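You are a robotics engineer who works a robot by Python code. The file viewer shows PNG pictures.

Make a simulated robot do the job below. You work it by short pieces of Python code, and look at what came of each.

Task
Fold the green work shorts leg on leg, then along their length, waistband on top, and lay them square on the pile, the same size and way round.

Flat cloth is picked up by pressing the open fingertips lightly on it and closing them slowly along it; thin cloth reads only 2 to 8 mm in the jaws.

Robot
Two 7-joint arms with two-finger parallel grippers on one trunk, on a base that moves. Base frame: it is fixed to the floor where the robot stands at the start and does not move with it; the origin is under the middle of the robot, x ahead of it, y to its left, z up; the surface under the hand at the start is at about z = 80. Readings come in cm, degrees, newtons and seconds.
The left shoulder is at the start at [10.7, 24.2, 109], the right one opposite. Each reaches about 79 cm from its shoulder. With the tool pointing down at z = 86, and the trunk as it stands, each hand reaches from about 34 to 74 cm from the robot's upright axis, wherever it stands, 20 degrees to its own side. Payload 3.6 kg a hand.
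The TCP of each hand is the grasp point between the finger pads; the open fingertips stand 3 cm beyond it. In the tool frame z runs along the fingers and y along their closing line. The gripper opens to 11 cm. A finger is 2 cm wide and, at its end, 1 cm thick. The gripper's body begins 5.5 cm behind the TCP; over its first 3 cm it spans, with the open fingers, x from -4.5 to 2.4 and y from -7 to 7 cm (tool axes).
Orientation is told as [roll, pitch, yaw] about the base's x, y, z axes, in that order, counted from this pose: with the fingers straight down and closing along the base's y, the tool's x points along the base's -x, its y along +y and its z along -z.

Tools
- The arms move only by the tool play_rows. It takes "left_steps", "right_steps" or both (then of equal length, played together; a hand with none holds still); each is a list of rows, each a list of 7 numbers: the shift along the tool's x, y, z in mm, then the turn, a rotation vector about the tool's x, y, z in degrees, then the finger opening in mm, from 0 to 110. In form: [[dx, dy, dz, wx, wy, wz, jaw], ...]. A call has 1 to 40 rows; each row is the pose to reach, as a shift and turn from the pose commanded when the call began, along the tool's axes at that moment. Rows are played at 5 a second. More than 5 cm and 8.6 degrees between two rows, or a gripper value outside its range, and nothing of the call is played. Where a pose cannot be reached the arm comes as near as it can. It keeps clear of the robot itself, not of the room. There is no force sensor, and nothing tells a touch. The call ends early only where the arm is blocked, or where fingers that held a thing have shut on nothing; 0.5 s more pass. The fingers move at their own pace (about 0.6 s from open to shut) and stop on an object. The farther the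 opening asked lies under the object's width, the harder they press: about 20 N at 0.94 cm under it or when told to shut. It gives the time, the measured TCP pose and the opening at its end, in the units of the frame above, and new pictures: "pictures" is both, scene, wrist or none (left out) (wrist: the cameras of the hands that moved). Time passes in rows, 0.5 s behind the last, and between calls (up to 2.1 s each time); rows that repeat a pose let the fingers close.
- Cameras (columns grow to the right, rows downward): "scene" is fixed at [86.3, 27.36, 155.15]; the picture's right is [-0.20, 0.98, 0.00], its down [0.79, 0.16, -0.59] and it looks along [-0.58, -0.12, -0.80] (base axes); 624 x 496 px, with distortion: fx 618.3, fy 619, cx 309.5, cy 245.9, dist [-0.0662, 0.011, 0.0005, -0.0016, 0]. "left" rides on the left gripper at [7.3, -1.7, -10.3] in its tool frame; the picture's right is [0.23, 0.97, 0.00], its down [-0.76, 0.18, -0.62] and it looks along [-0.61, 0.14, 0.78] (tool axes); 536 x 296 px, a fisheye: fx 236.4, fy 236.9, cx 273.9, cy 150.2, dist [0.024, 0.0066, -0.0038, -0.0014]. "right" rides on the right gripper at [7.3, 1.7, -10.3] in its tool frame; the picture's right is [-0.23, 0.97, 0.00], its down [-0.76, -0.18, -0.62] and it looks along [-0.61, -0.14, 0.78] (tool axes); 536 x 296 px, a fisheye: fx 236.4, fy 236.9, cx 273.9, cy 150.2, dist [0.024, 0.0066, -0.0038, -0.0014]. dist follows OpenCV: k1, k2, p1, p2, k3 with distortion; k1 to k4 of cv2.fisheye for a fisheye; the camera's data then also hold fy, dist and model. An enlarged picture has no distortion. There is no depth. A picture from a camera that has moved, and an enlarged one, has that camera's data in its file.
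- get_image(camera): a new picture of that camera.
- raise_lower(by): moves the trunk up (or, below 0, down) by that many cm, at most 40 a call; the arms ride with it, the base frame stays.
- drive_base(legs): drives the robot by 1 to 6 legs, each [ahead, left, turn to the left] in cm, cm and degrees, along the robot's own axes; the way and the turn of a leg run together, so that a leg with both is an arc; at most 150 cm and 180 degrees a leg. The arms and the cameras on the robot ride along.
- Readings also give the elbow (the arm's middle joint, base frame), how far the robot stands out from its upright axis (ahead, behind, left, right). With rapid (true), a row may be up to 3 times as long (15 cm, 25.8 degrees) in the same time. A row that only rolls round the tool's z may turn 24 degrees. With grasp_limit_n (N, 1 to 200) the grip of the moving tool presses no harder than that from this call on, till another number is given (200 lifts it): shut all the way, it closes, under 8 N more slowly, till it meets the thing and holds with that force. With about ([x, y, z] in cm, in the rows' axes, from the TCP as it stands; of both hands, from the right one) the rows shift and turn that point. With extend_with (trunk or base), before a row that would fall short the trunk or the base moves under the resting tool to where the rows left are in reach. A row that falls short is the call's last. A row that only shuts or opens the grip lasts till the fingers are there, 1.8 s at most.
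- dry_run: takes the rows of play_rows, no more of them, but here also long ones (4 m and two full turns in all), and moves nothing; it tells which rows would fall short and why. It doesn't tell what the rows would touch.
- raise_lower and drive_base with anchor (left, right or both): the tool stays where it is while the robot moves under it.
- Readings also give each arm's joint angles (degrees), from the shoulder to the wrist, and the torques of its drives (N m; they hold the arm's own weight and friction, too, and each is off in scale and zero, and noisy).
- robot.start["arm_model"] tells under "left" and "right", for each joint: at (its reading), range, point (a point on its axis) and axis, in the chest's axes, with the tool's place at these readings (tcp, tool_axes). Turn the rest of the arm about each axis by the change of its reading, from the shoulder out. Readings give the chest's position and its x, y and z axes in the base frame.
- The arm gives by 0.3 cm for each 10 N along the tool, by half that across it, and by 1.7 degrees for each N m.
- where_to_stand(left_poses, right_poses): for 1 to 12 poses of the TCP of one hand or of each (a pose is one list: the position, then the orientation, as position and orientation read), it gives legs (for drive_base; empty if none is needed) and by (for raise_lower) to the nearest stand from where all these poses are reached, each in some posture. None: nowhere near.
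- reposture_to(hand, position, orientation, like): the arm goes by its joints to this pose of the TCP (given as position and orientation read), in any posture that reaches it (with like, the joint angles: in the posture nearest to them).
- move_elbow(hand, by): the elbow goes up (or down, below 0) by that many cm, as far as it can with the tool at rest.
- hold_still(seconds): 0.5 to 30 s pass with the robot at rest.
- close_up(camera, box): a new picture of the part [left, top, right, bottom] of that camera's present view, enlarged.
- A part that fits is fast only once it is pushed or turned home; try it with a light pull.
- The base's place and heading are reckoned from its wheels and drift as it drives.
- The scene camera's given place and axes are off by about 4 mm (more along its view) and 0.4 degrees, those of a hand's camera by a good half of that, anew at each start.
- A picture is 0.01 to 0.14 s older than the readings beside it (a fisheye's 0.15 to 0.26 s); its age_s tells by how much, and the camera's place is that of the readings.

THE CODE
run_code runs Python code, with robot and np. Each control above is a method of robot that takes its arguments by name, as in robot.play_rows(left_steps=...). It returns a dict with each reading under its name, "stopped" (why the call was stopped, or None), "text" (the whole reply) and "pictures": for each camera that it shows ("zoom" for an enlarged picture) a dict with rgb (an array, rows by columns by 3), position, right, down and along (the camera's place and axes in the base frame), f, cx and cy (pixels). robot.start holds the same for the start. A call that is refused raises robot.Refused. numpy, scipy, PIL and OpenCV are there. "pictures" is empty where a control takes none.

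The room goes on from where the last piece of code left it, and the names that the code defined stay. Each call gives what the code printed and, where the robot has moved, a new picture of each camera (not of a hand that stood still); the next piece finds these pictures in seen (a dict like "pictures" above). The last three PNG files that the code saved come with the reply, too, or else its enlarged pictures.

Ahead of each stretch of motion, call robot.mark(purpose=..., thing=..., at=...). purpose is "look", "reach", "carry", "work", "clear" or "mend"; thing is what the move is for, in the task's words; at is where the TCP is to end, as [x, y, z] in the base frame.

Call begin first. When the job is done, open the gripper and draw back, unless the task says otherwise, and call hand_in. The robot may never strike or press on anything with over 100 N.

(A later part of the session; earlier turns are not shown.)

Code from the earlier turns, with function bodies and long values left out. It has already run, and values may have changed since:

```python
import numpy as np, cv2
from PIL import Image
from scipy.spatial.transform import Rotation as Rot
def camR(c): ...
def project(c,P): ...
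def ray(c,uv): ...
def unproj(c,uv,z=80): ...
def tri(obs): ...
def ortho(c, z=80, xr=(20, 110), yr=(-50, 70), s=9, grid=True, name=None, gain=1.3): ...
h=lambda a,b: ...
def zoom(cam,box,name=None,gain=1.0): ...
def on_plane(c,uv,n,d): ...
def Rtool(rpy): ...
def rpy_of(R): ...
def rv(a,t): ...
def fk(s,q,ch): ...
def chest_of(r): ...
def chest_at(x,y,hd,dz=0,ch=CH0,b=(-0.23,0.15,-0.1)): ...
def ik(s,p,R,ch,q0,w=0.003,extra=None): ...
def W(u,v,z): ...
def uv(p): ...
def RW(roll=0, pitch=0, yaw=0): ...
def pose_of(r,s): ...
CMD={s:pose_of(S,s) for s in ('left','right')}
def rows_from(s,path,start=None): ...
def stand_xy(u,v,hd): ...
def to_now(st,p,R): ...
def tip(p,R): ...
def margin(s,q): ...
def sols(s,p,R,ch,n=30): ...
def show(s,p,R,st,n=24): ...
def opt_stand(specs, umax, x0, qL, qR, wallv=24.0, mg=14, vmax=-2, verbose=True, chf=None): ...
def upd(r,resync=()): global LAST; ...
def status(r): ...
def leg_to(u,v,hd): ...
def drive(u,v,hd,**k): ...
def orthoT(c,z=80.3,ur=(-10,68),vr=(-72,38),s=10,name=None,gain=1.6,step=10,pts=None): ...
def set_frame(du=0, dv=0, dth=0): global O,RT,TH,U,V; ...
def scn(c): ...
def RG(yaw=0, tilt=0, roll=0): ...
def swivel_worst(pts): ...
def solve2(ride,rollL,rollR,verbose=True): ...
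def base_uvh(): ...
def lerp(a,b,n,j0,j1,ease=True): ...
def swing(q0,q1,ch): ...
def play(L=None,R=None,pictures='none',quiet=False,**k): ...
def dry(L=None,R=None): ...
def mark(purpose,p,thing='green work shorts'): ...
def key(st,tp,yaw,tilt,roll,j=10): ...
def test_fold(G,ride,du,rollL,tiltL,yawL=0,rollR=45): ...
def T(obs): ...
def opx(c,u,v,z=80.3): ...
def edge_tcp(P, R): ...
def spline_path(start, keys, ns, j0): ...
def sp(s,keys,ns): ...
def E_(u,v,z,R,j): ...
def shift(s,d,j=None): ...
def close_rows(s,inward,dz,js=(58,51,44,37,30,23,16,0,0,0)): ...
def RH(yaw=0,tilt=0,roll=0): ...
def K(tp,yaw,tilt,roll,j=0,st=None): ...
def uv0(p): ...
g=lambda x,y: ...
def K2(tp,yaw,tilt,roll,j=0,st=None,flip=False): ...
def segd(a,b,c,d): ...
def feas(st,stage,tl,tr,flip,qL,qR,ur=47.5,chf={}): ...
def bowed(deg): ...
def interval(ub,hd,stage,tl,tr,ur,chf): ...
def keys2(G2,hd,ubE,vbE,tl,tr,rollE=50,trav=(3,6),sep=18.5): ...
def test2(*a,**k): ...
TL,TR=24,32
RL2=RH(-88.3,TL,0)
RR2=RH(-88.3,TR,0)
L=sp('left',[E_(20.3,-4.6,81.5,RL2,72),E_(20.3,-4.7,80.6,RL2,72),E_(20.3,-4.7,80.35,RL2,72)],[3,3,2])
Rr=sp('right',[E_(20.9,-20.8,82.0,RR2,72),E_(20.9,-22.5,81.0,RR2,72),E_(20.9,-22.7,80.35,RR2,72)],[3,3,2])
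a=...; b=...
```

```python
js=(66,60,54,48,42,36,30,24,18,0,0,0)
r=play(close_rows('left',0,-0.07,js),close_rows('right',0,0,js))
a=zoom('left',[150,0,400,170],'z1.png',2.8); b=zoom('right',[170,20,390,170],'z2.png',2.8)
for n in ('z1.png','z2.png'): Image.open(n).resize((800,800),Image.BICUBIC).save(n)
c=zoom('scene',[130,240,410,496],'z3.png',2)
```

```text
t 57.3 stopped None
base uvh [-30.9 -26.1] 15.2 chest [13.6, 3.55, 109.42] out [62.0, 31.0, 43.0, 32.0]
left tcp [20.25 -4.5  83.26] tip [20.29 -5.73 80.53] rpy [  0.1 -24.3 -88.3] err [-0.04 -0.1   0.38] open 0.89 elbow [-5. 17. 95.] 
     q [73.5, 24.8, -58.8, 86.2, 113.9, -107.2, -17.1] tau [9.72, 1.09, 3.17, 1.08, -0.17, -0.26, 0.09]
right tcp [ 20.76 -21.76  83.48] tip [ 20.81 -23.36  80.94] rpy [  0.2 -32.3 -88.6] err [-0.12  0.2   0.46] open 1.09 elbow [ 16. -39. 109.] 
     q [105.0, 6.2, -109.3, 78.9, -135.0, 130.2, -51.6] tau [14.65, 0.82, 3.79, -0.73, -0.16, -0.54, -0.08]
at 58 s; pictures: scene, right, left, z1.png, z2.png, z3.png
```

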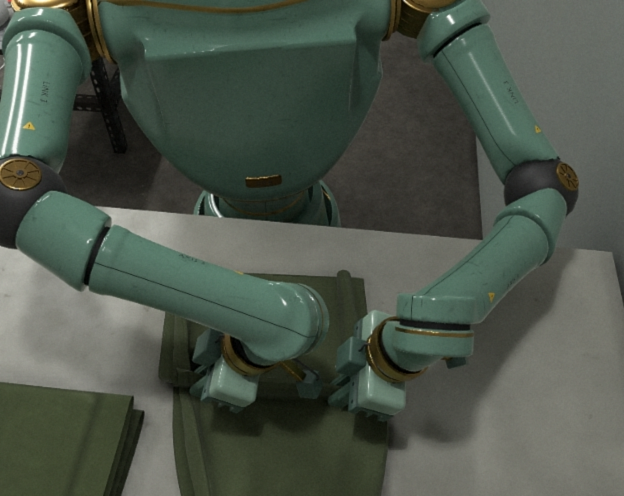

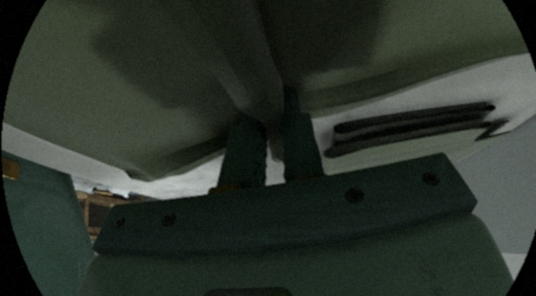

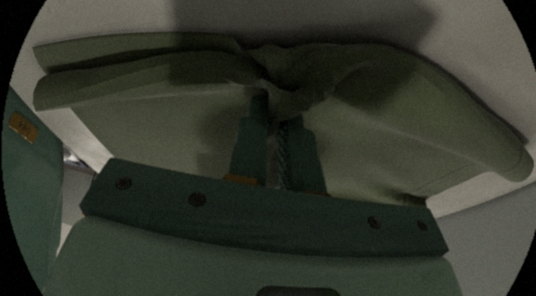

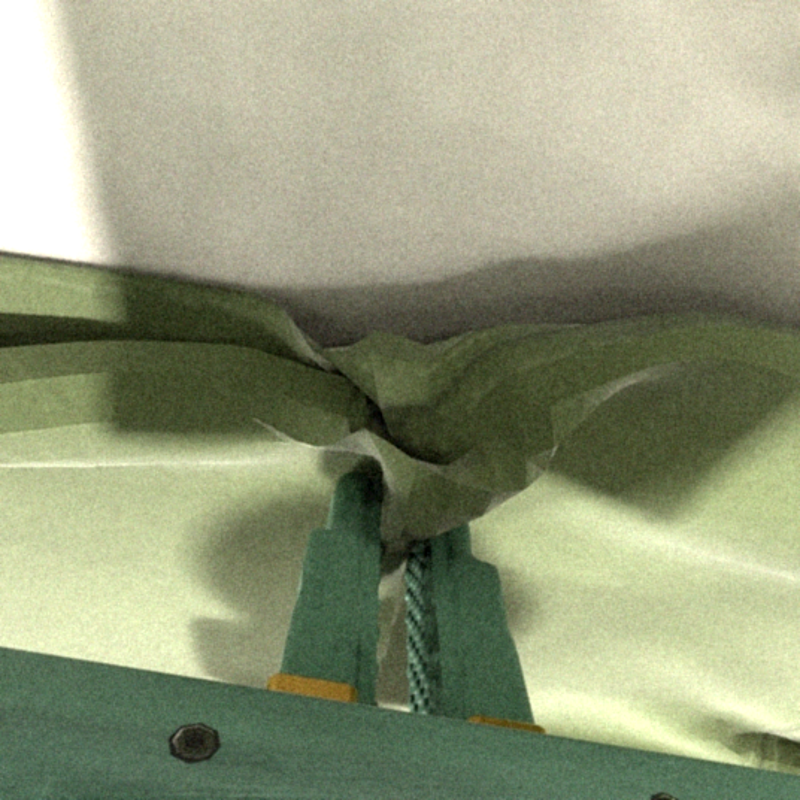

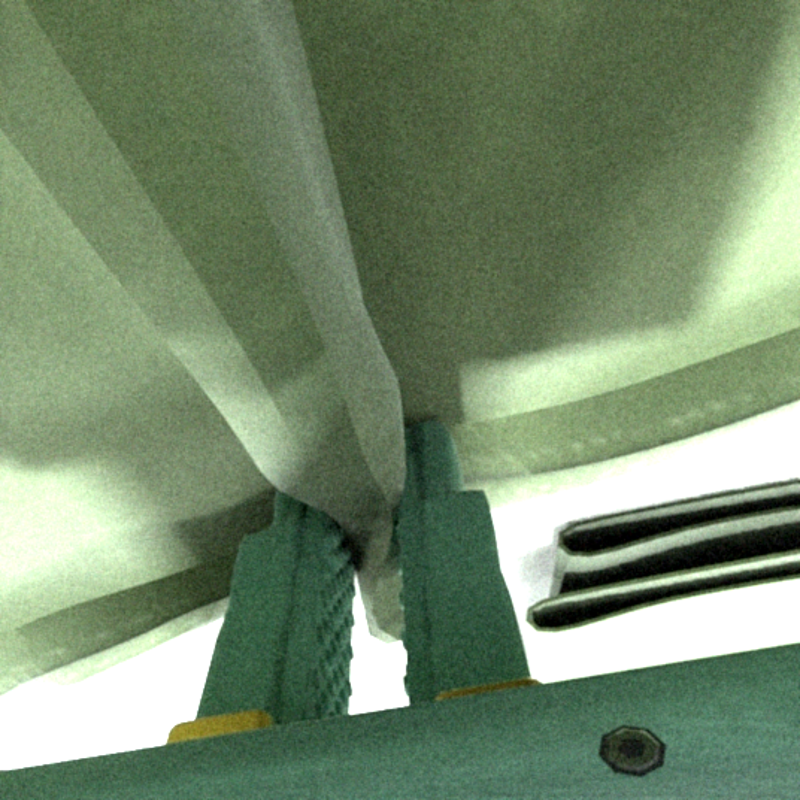

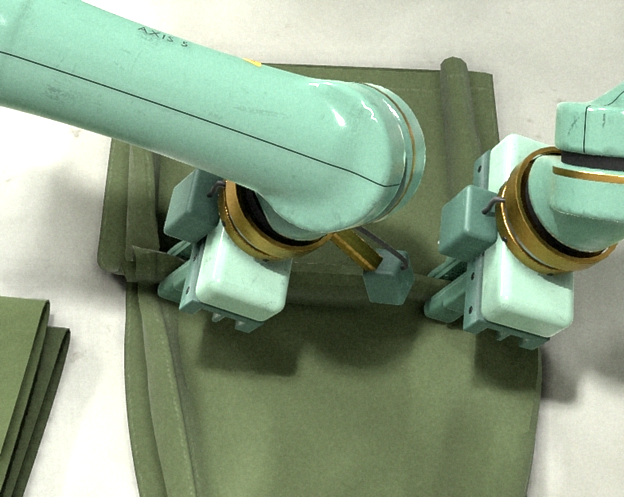

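```python
L=sp('left',[E_(20.3,-4.7,92,RL2,0)],[8]); Rr=sp('right',[E_(20.9,-22.7,92,RR2,0)],[8])
if dry(L,Rr).startswith('every'):
    mark('work',edge_tcp(W(20.3,-4.7,107),RL2)); r=play(L,Rr)
    a=zoom('left',[100,0,450,170],'z1.png',2.8); b=zoom('right',[120,20,430,200],'z2.png',2.8)
    for n in ('z1.png','z2.png'): Image.open(n).resize((800,800),Image.BICUBIC).save(n)
    c=zoom('scene',[100,240,410,496],'z3.png',2)
```

```text
every row is in reach
t 59.9 stopped None
base uvh [-30.9 -26.1] 15.2 chest [13.77, 3.6, 109.42] out [62.0, 31.0, 43.0, 32.0]
left tcp [20.37 -4.43 95.15] tip [20.41 -5.65 92.41] rpy [  0.  -24.2 -88.2] err [ 0.08 -0.03  0.  ] open 0.78 elbow [ -2.  19. 102.] 
     q [88.5, 25.9, -60.0, 88.3, 130.8, -116.5, -4.7] tau [12.4, 0.58, 6.3, 0.86, 0.13, 0.24, 0.05]
right tcp [ 20.89 -21.92  95.08] tip [ 20.93 -23.51  92.54] rpy [ -0.  -32.  -88.3] err [0.01 0.04 0.01] open 0.92 elbow [ 15. -40. 117.] 
     q [120.2, 7.7, -108.0, 82.4, -129.2, 140.0, -60.6] tau [18.96, 1.18, 5.4, -1.48, -0.13, 0.44, -0.03]
at 60 s; pictures: scene, right, left, z1.png, z2.png, z3.png
```

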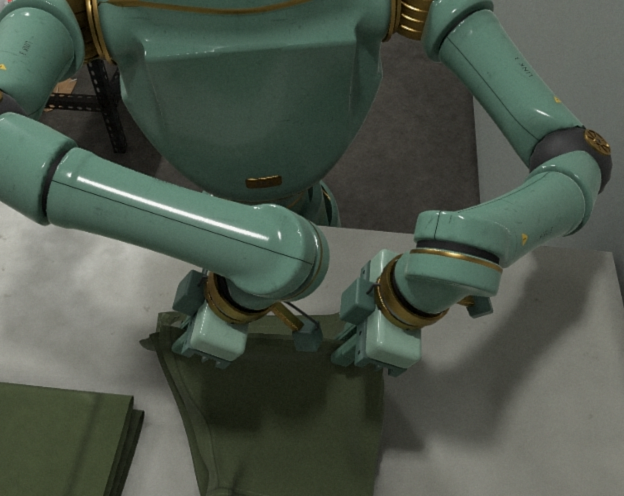

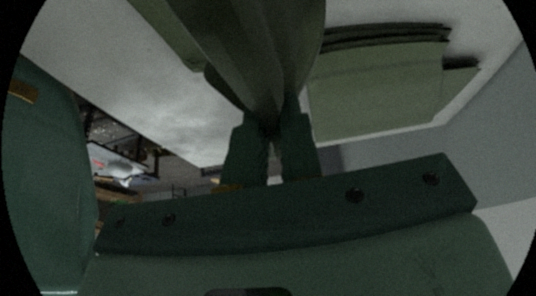

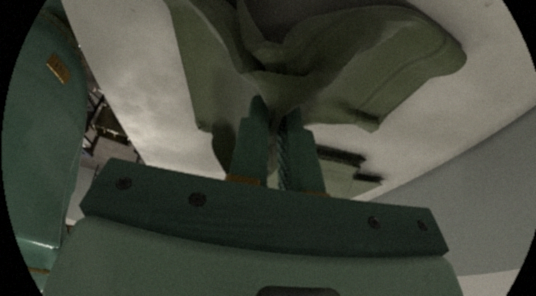

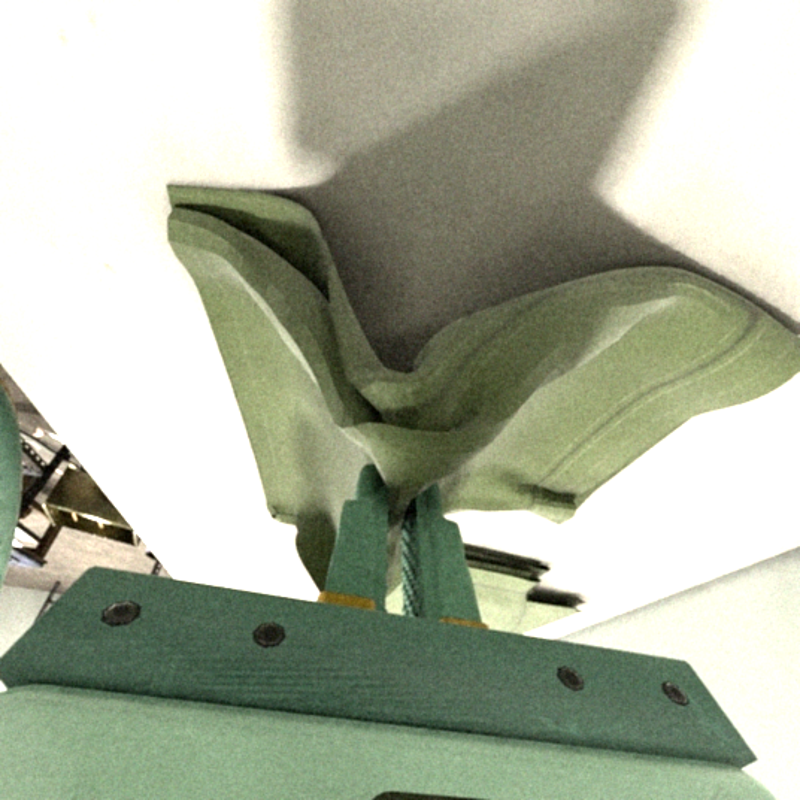

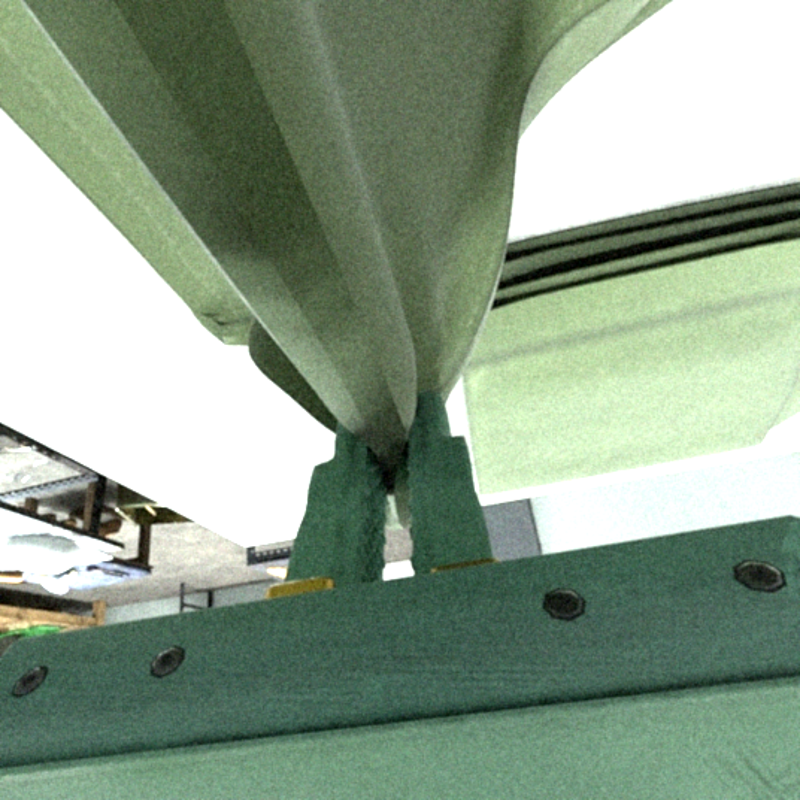

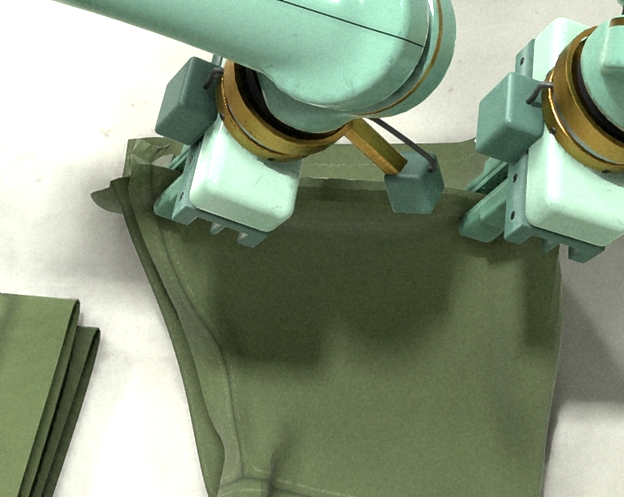

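```python
from scipy.interpolate import PchipInterpolator
SEP=float(np.hypot(0.6,18.0))
def ridge(x,j=0,st=None):
    u,v,z,psi,phi=x; d=np.array([np.cos(np.radians(psi)),np.sin(np.radians(psi))])*SEP/2; out=[]
    for sg,t in ((-1,TL),(1,TR)):
        R=RH(psi,t,phi); p=W(u+sg*d[0],v+sg*d[1],z)-3*R[:,2]-R[:,0]
        if st is not None: p,R=to_now(stand_xy(*st),p,R)
        out.append((p,R,j))
    return out
def ridge_path(keys,ns,j=0):
    t=np.r_[0,np.cumsum(ns)]; X=np.array(keys,float)
    f=PchipInterpolator(np.r_[-1,t,t[-1]+1],np.vstack([X[0],X,X[-1]]),axis=0)
    o=[ridge(x,j) for x in f(np.arange(1,t[-1]+1))]
    return [a[0] for a in o],[a[1] for a in o]
X0=(20.6,-13.7,92,-88.3,0)
print([ (ridge(X0)[i][0]-CMD[s][0]).round(2) for i,s in enumerate(('left','right'))])
b0=base_uvh(); E=(-28.8,-72,b0[2]); dU=E[0]-b0[0]; dV=E[1]-b0[1]
XE=(38.0,-54.3,84.2,1.2,50); X5=(38.0-dU,-48.3-dV,95,1.2,42); print(X5)
keys=[X0,(21.3,-13.2,102,-85,0),(24.5,-9,107.5,-62,5),(29.5,-1.5,108,-26,18),(32.5,3.5,104.5,-3,32),X5]
L,Rr=ridge_path(keys,[5,5,6,6,8])
ex=[ridge(XE,st=E),ridge((37,-59,89.5,1.2,35),st=E)]
dry(L+[e[0] for e in ex],Rr+[e[1] for e in ex])
print(max(np.degrees(np.linalg.norm(Rot.from_matrix(a[1].T@b[1]).as_rotvec())) for a,b in zip(Rr[:-1],Rr[1:])),max(np.linalg.norm(a[0]-b[0]) for a,b in zip(Rr[:-1],Rr[1:])))
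```

```text
[array([0.03, 0.  , 0.  ]), array([-0.03, -0.  ,  0.  ])]
(np.float64(35.90656775032804), np.float64(-2.3855068191589908), 95, 1.2, 42)
right hand would fall short: row 21, 22 (row 21: joint 2 at its end (1 is at the shoulder); short by 1.5 cm and 4.0 degrees; another posture of the arm reaches the last pose; with extend_with the robot looks for a place from which the rows are in reach)
6.895654164002313 2.6338216713156504
at 60 s; pictures: scene
```

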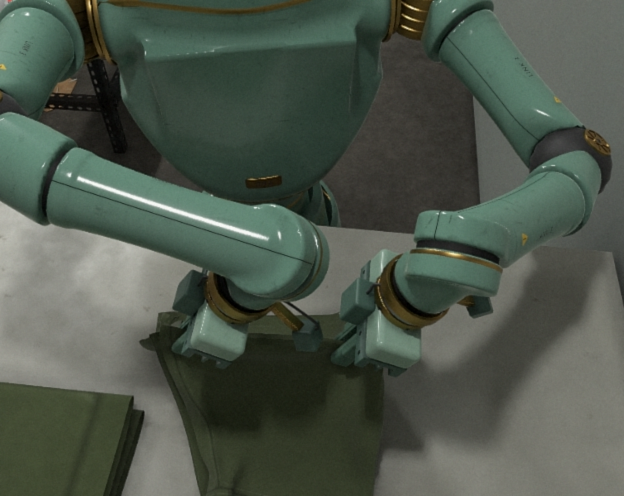

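```python
keys=[X0,(21.3,-13.2,102,-85,0),(24.2,-9.5,107.5,-62,6),(28.5,-3,108,-26,20),(31.5,1.8,104.5,-3,34),X5]
L,Rr=ridge_path(keys,[5,5,6,6,8])
ok=dry(L+[e[0] for e in ex],Rr+[e[1] for e in ex]).startswith('every')
for x in ((39.5,-54.3,84.2,1.2,50),(38,-56.5,84.2,1.2,50),(38,-54.3,84.2,1.2,58),(38,-54.3,84.2,4,50)):
    e=ridge(x,st=E); print(x,end=' '); dry(L+[e[0]],Rr+[e[1]])
if ok:
    mark('work',L[-1][0]); r=play(L,Rr)
```

```text
every row is in reach
(39.5, -54.3, 84.2, 1.2, 50) every row is in reach
(38, -56.5, 84.2, 1.2, 50) every row is in reach
(38, -54.3, 84.2, 1.2, 58) every row is in reach
(38, -54.3, 84.2, 4, 50) every row is in reach
t 66.3 stopped None
base uvh [-30.9 -26.1] 15.2 chest [13.76, 3.61, 109.43] out [81.0, 31.0, 30.0, 30.0]
left tcp [26.85 -4.62 97.38] tip [28.04 -2.77 95.34] rpy [ 44.3 -17.9 -15.4] err [0.21 0.07 0.04] open 0.7 elbow [  3.   7. 116.] 
     q [118.6, 2.6, -106.3, 82.3, 109.4, -124.8, 97.3] tau [11.62, 0.56, 5.65, -1.14, 0.06, -0.49, 0.05]
right tcp [44.11 -4.19 97.23] tip [45.65 -2.46 95.32] rpy [ 46.3 -23.2 -21.2] err [-0.1   0.08 -0.05] open 0.84 elbow [ 16. -37. 108.] 
     q [100.4, 3.6, -79.4, 45.0, -122.2, 52.1, -123.5] tau [25.39, 2.42, 5.02, -0.69, -0.94, -1.32, -0.09]
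at 66 s; pictures: scene, right, left
```

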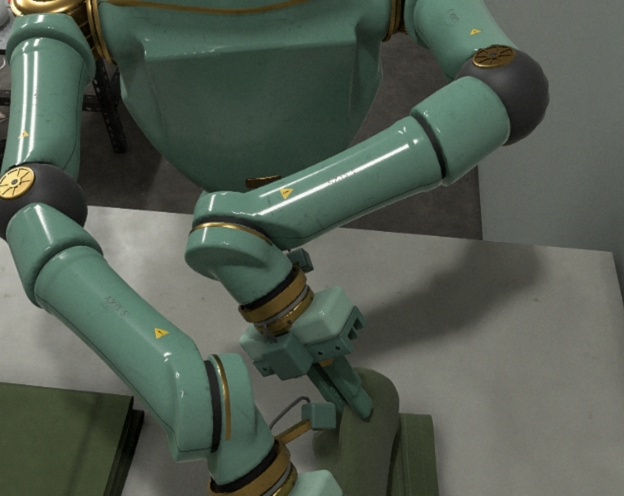

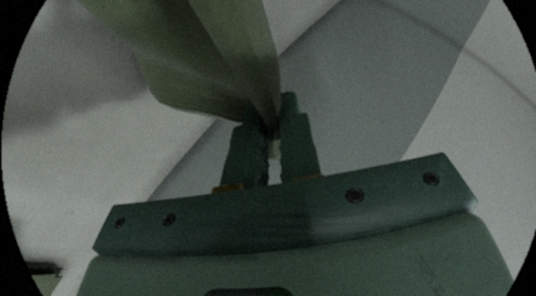

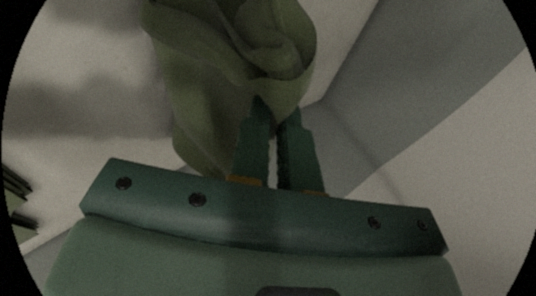

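```python
a=zoom('left',[130,0,350,190],'z1.png',2.8); b=zoom('right',[70,0,330,170],'z2.png',2.8)
for n in ('z1.png','z2.png'): Image.open(n).resize((900,900),Image.BICUBIC).save(n)
c=zoom('scene',[290,350,470,496],'z3.png',2.2)
```

```text
at 67 s; pictures: z1.png, z2.png, z3.png
```

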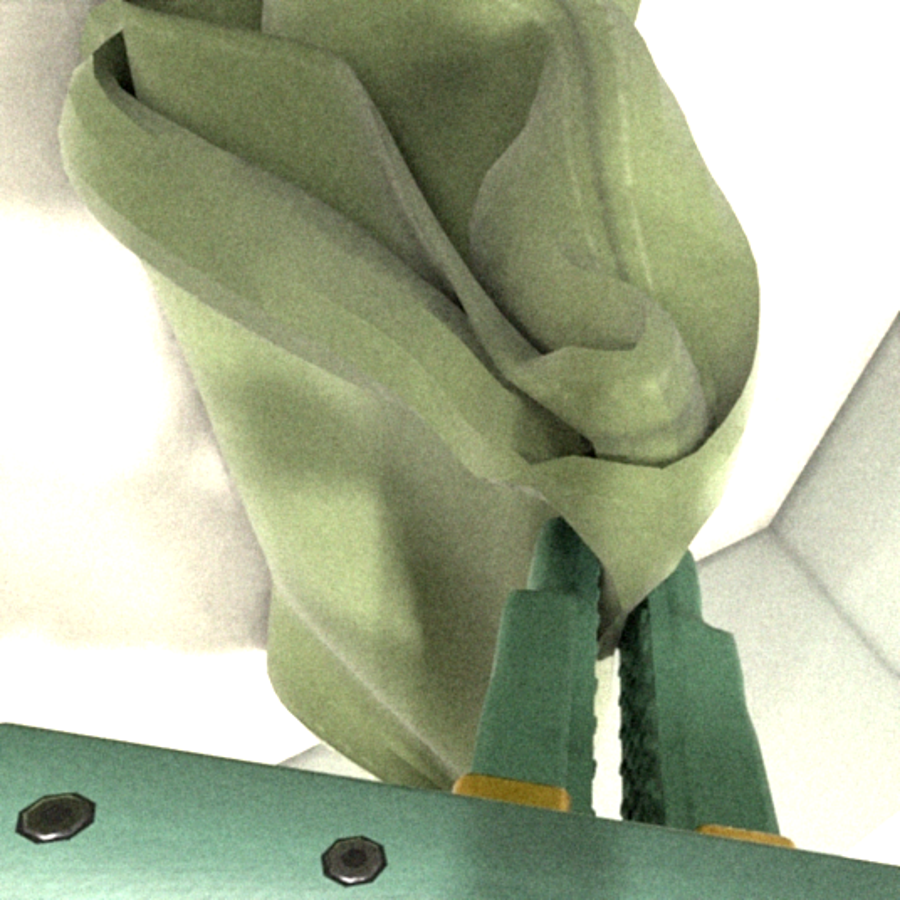

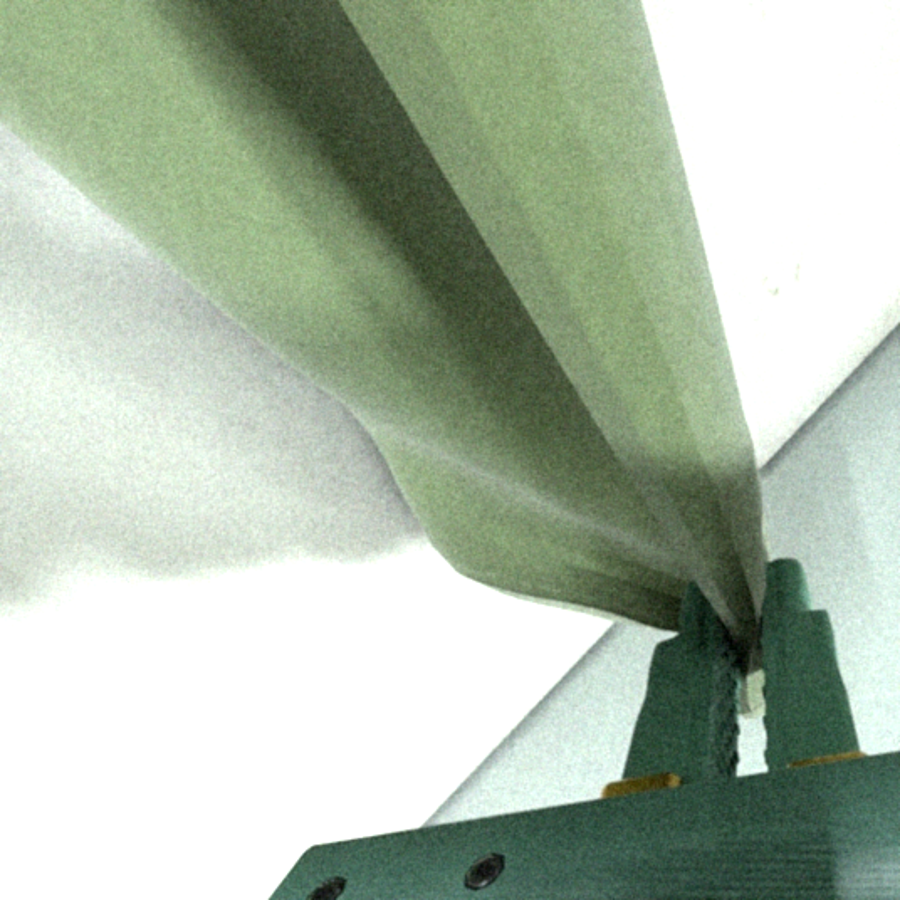

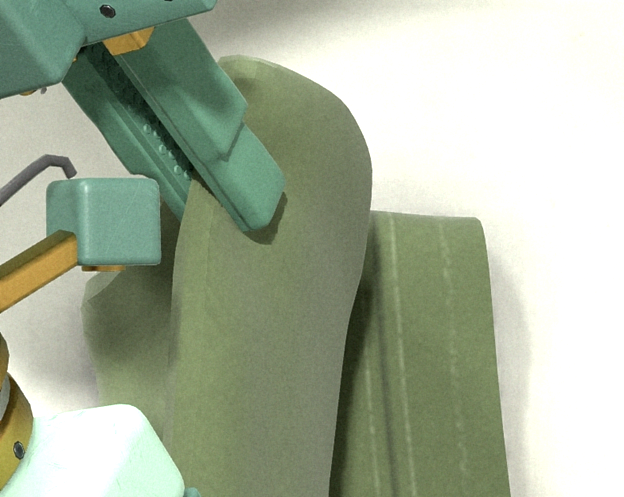

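```python
a=zoom('left',[120,0,340,10],'z1.png',2.8); b=zoom('right',[40,0,290,10],'z2.png',2.8)
for n in ('z1.png','z2.png'): Image.open(n).resize((900,900),Image.BICUBIC).save(n)
```

```text
at 67 s; pictures: z1.png, z2.png
```

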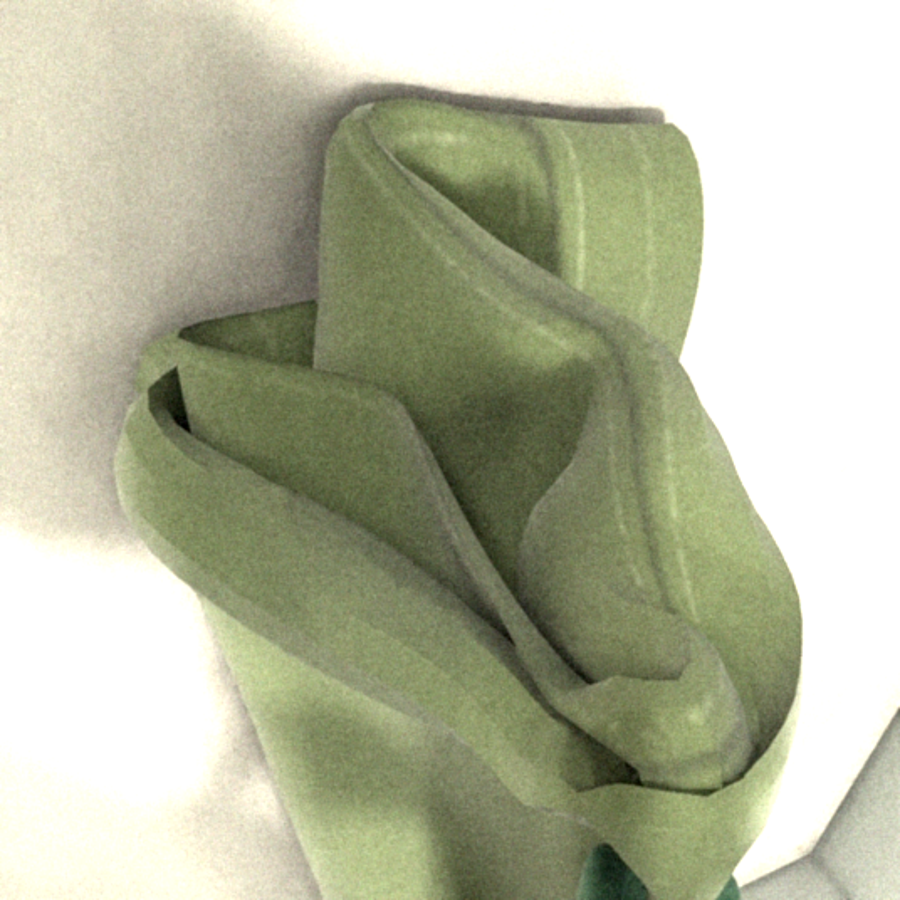

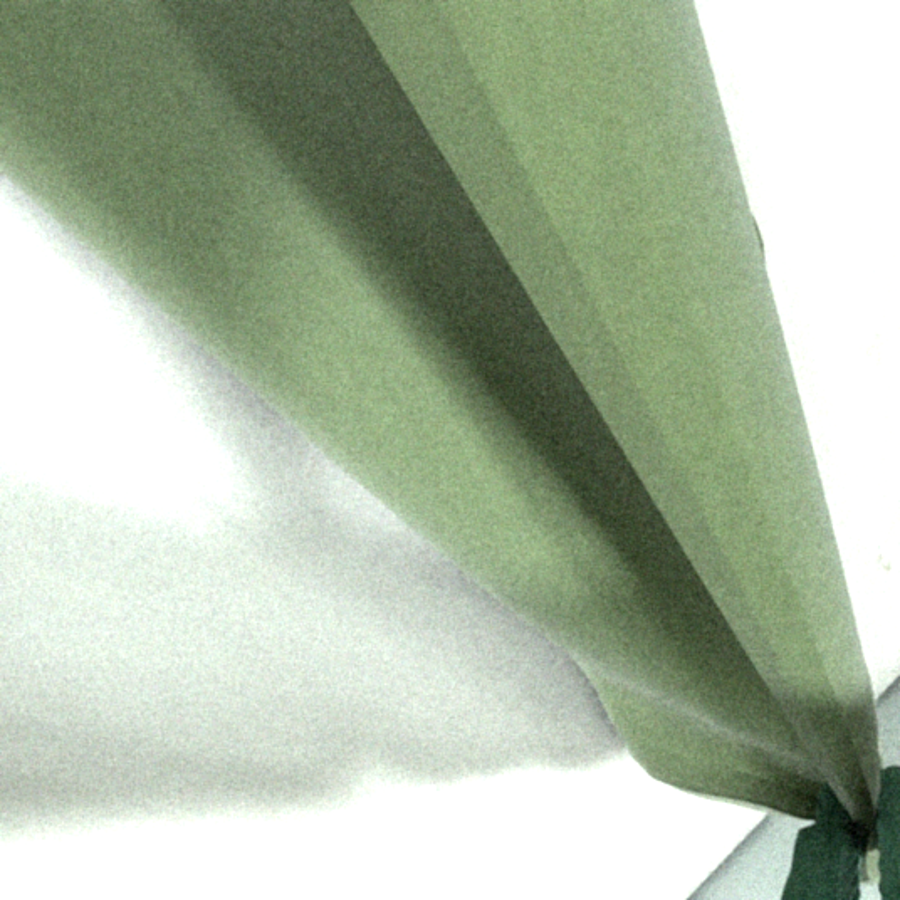

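```python
b0=base_uvh()
mark('carry',ridge(XE)[0][0])
r=drive(-29.0,-70.5,b0[2])
```

```text
leg [ -9.8 -43.4   0. ]
t 70.0 stopped None
base uvh [-29.1 -70.3] 15.4 chest [19.11, -40.8, 109.42] out [81.0, 31.0, 30.0, 30.0]
left tcp [ 28.91 -49.23  97.33] tip [ 30.11 -47.37  95.3 ] rpy [ 44.6 -18.2 -15.4] err [0. 0. 0.] open 0.7 elbow [  5. -38. 116.] 
     q [118.6, 2.5, -106.5, 82.6, 109.1, -124.8, 97.6] tau [12.31, 1.12, 5.7, -0.89, 0.1, -0.58, 0.07]
right tcp [ 46.17 -48.72  97.2 ] tip [ 47.71 -46.99  95.29] rpy [ 46.3 -23.2 -21. ] err [0. 0. 0.] open 0.82 elbow [ 18. -82. 107.] 
     q [100.4, 3.6, -79.3, 45.0, -122.2, 52.1, -123.5] tau [25.91, 2.09, 5.08, -0.78, -1.01, -1.21, -0.04]
at 70 s; pictures: scene, right, left
```

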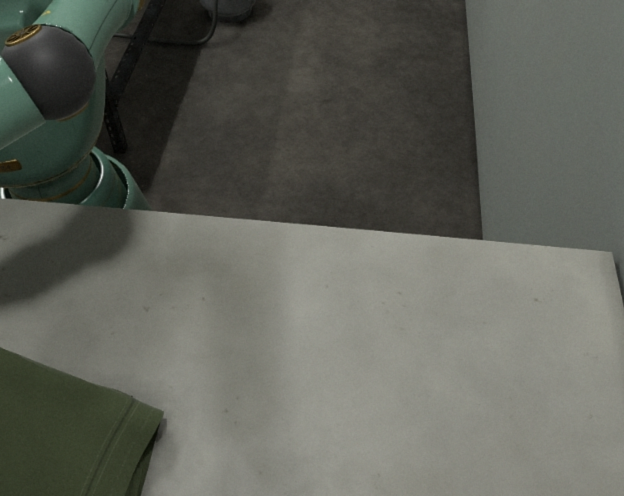

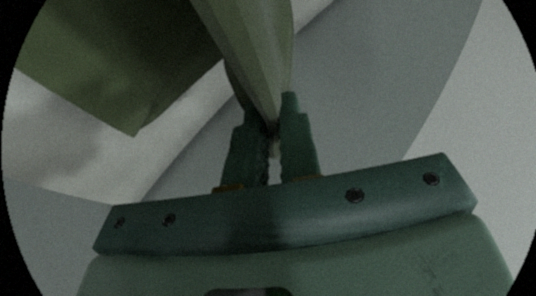

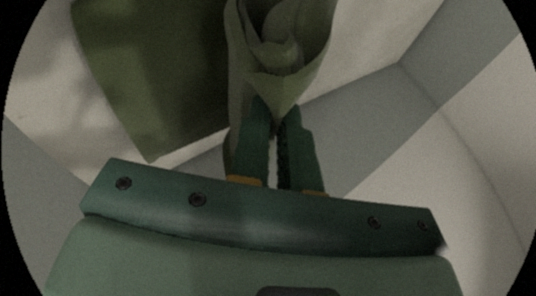

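```python
P10=seen
a=zoom('left',[120,0,350,10],'z1.png',2.8); Image.open('z1.png').resize((900,900),Image.BICUBIC).save('z1.png')
c=zoom('scene',[0,330,200,496],'z2.png',2.2)
A=orthoT(P10['left'],z=82.2,ur=(15,62),vr=(-70,-25),s=12,step=5,gain=2.5); B=orthoT(P10['right'],z=82.2,ur=(15,62),vr=(-70,-25),s=12,step=5,gain=2.5)
Image.fromarray(np.hstack([A,B])).save('z3.png')
print(uv(unproj(scn(c),[(505,255)],82.5)))
```

```text
[[ 26.79343886 -26.27707497  82.5       ]]
at 71 s; pictures: z1.png, z2.png, z3.png
```

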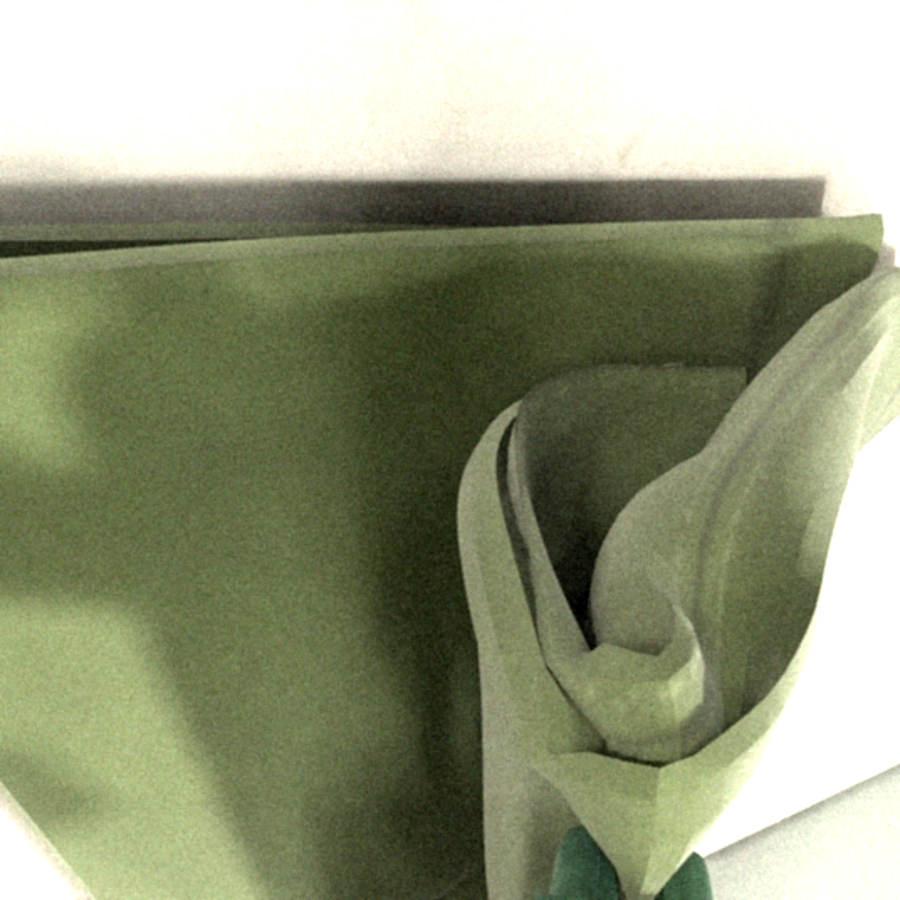

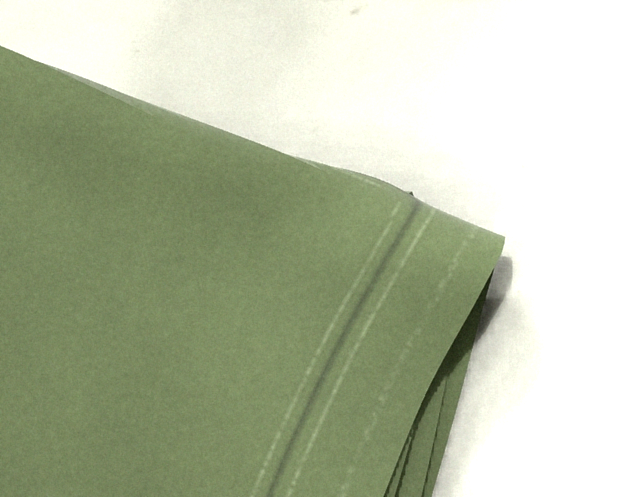

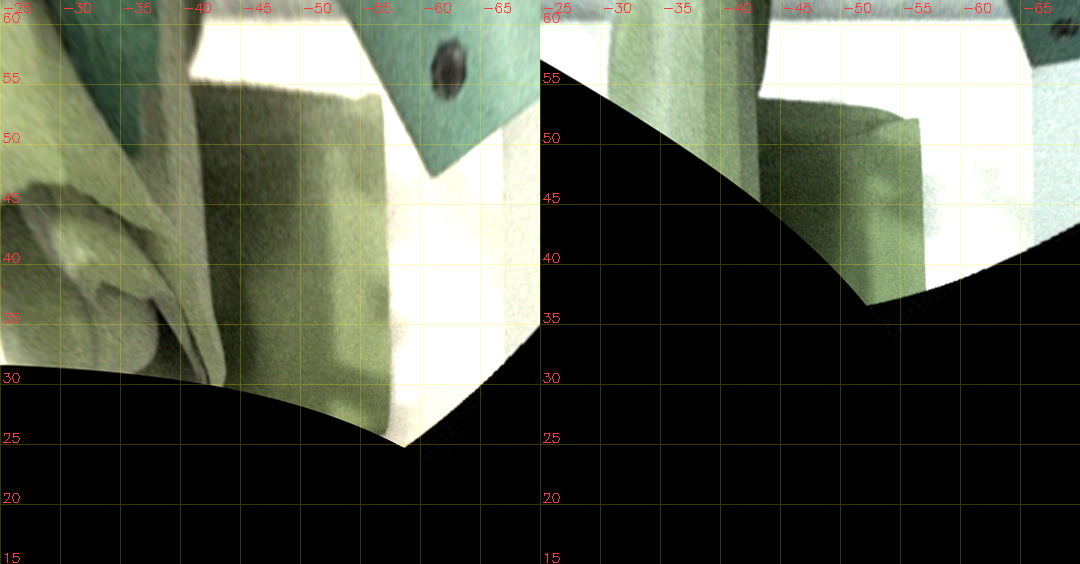

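```python
f=536/900
print('cam',uv(a['position']))
print('pile near-left corner',uv(unproj(a,[(880*f,216*f)],81.9)).round(2),'near edge',uv(unproj(a,[(450*f,230*f),(5*f,258*f)],82)).round(2))
print('hem inner corner',uv(unproj(a,[(745*f,370*f),(600*f,368*f)],82.6)).round(2))
a2=zoom('left',[200,0,420,5],'z1.png',2.5); Image.open('z1.png').resize((900,900),Image.BICUBIC).save('z1.png')
b2=zoom('right',[20,0,300,140],'z2.png',2.8); Image.open('z2.png').resize((900,900),Image.BICUBIC).save('z2.png')
a3=zoom('left',[120,60,300,190],'z3.png',2.8); Image.open('z3.png').resize((900,900),Image.BICUBIC).save('z3.png')
```

```text
cam [ 18.07927061 -54.92294731 100.99      ]
pile near-left corner [[ 24.6  -29.29  81.9 ]] near edge [[ 25.08 -43.85  82.  ]
 [ 25.55 -52.41  82.  ]]
hem inner corner [[ 27.88 -33.89  82.6 ]
 [ 27.52 -39.6   82.6 ]]
at 71 s; pictures: z1.png, z2.png, z3.png
```

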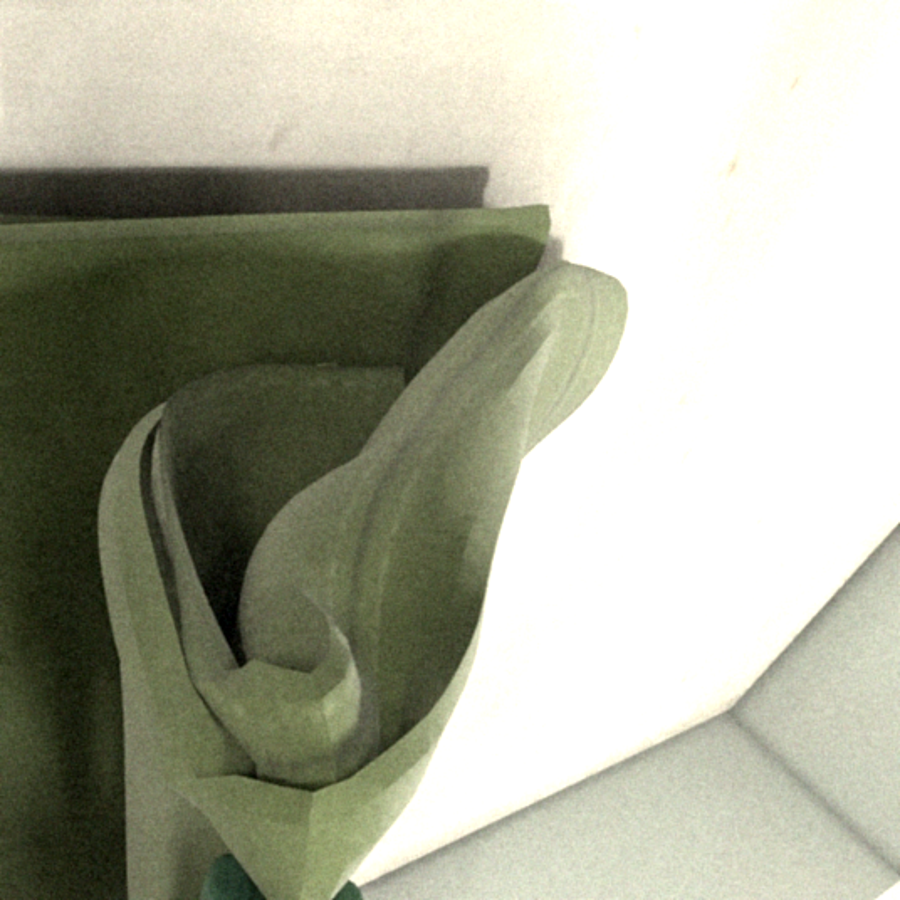

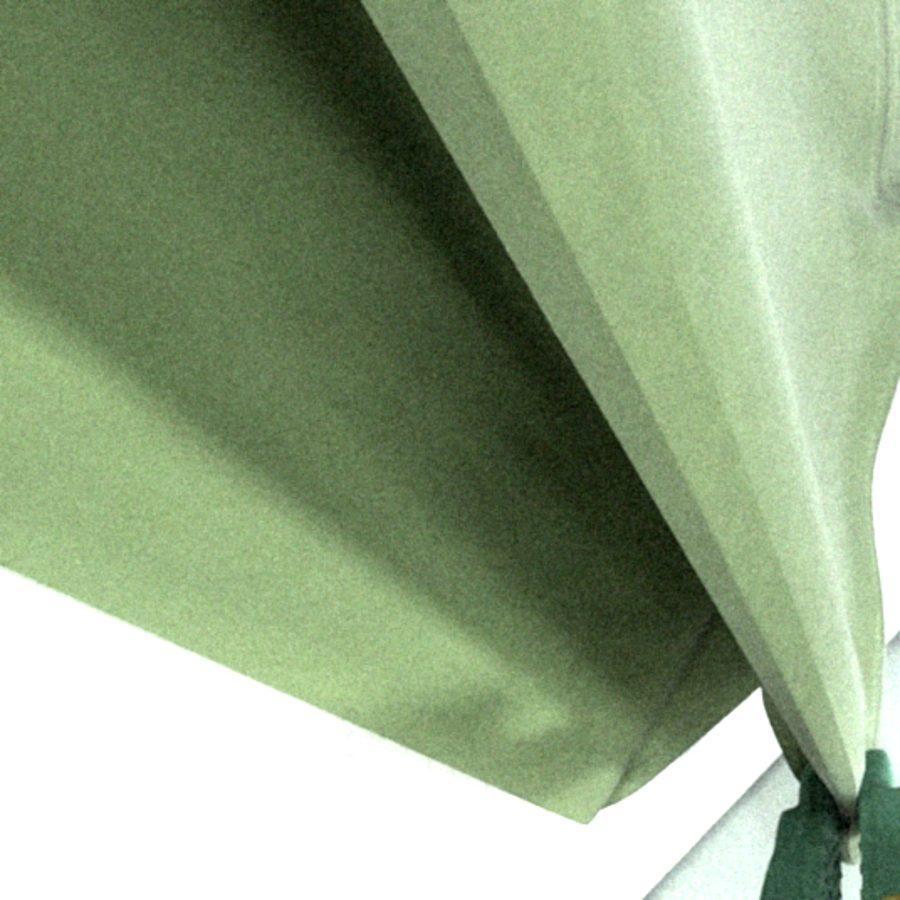

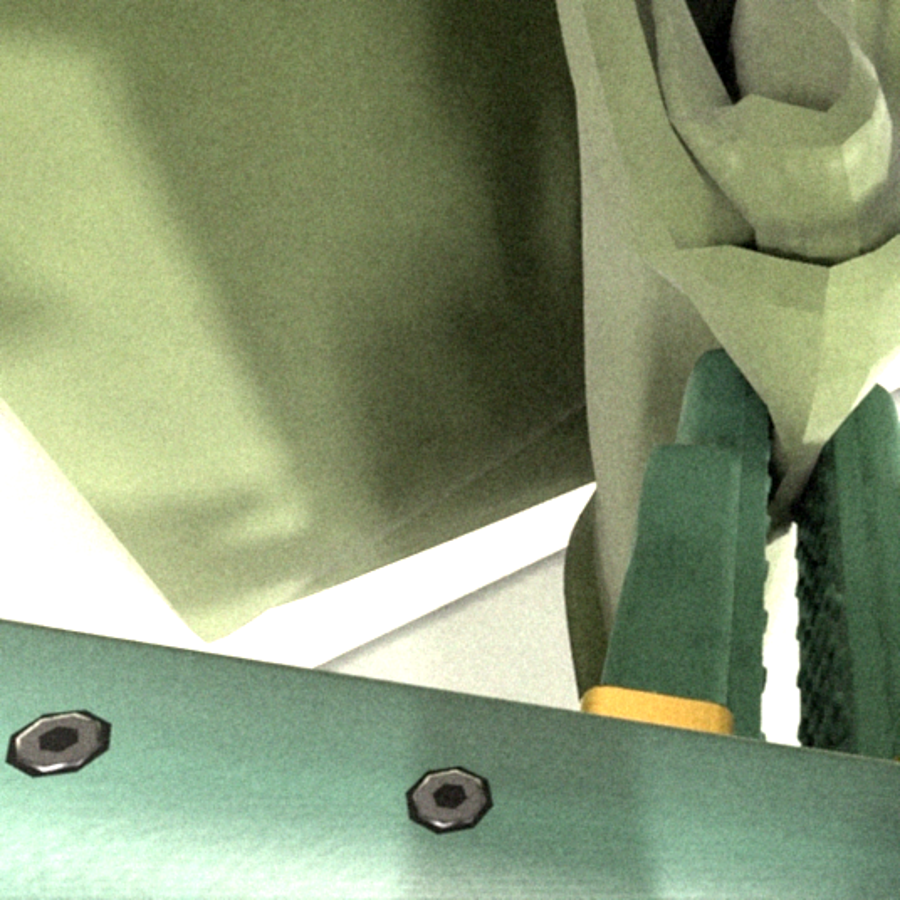

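```python
print('pile far corner',T([(a3,(212*f,640*f)),(b2,(588*f,823*f))]))
pl,Rl=CMD['left']; pr,Rr_=CMD['right']
cl=uv(pl+3*Rl[:,2]+Rl[:,0]); cr=uv(pr+3*Rr_[:,2]+Rr_[:,0]); m=(cl+cr)/2; print(cl,cr)
Xn=(m[0],m[1],m[2],1.4,42)
XF=(37.6,-54.3,85.0,1.3,53)
L,Rr=ridge_path([Xn,(37.8,-51.6,90.3,1.3,47),XF],[6,6])
if dry(L,Rr).startswith('every'):
    mark('carry',L[-1][0]); r=play(L,Rr)
    a=zoom('left',[150,0,420,60],'z1.png',2.8); Image.open('z1.png').resize((900,900),Image.BICUBIC).save('z1.png')
    b=zoom('right',[120,0,380,170],'z2.png',2.8); Image.open('z2.png').resize((900,900),Image.BICUBIC).save('z2.png')
    c=zoom('scene',[0,330,200,496],'z3.png',2.2)
```

```text
pile far corner (array([ 50.95, -56.19,  83.82]), [0.28, 0.28])
[ 29.19787151 -47.11951783  94.98845055] [ 46.85510615 -46.65753393  94.90101477]
every row is in reach
t 73.4 stopped None
base uvh [-29.1 -70.3] 15.4 chest [19.09, -40.81, 109.42] out [79.0, 31.0, 31.0, 40.0]
left tcp [ 28.47 -56.9   86.99] tip [ 29.66 -54.69  85.35] rpy [ 55.7 -14.4 -18.7] err [0.12 0.12 0.1 ] open 0.7 elbow [  6. -49. 109.] 
     q [106.2, -18.4, -118.2, 63.6, 105.9, -127.1, 102.4] tau [10.64, -0.1, 4.39, -0.81, 0.17, -0.53, 0.11]
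right tcp [ 45.75 -56.52  86.91] tip [ 47.28 -54.45  85.38] rpy [ 57.5 -18.6 -25.1] err [-0.17  0.05  0.06] open 0.84 elbow [ 18. -92.  99.] 
     q [83.2, 21.3, -75.2, 64.0, -123.5, 32.7, -114.7] tau [23.23, 2.06, 6.55, 0.62, -0.39, -0.86, -0.08]
at 73 s; pictures: scene, right, left, z1.png, z2.png, z3.png
```

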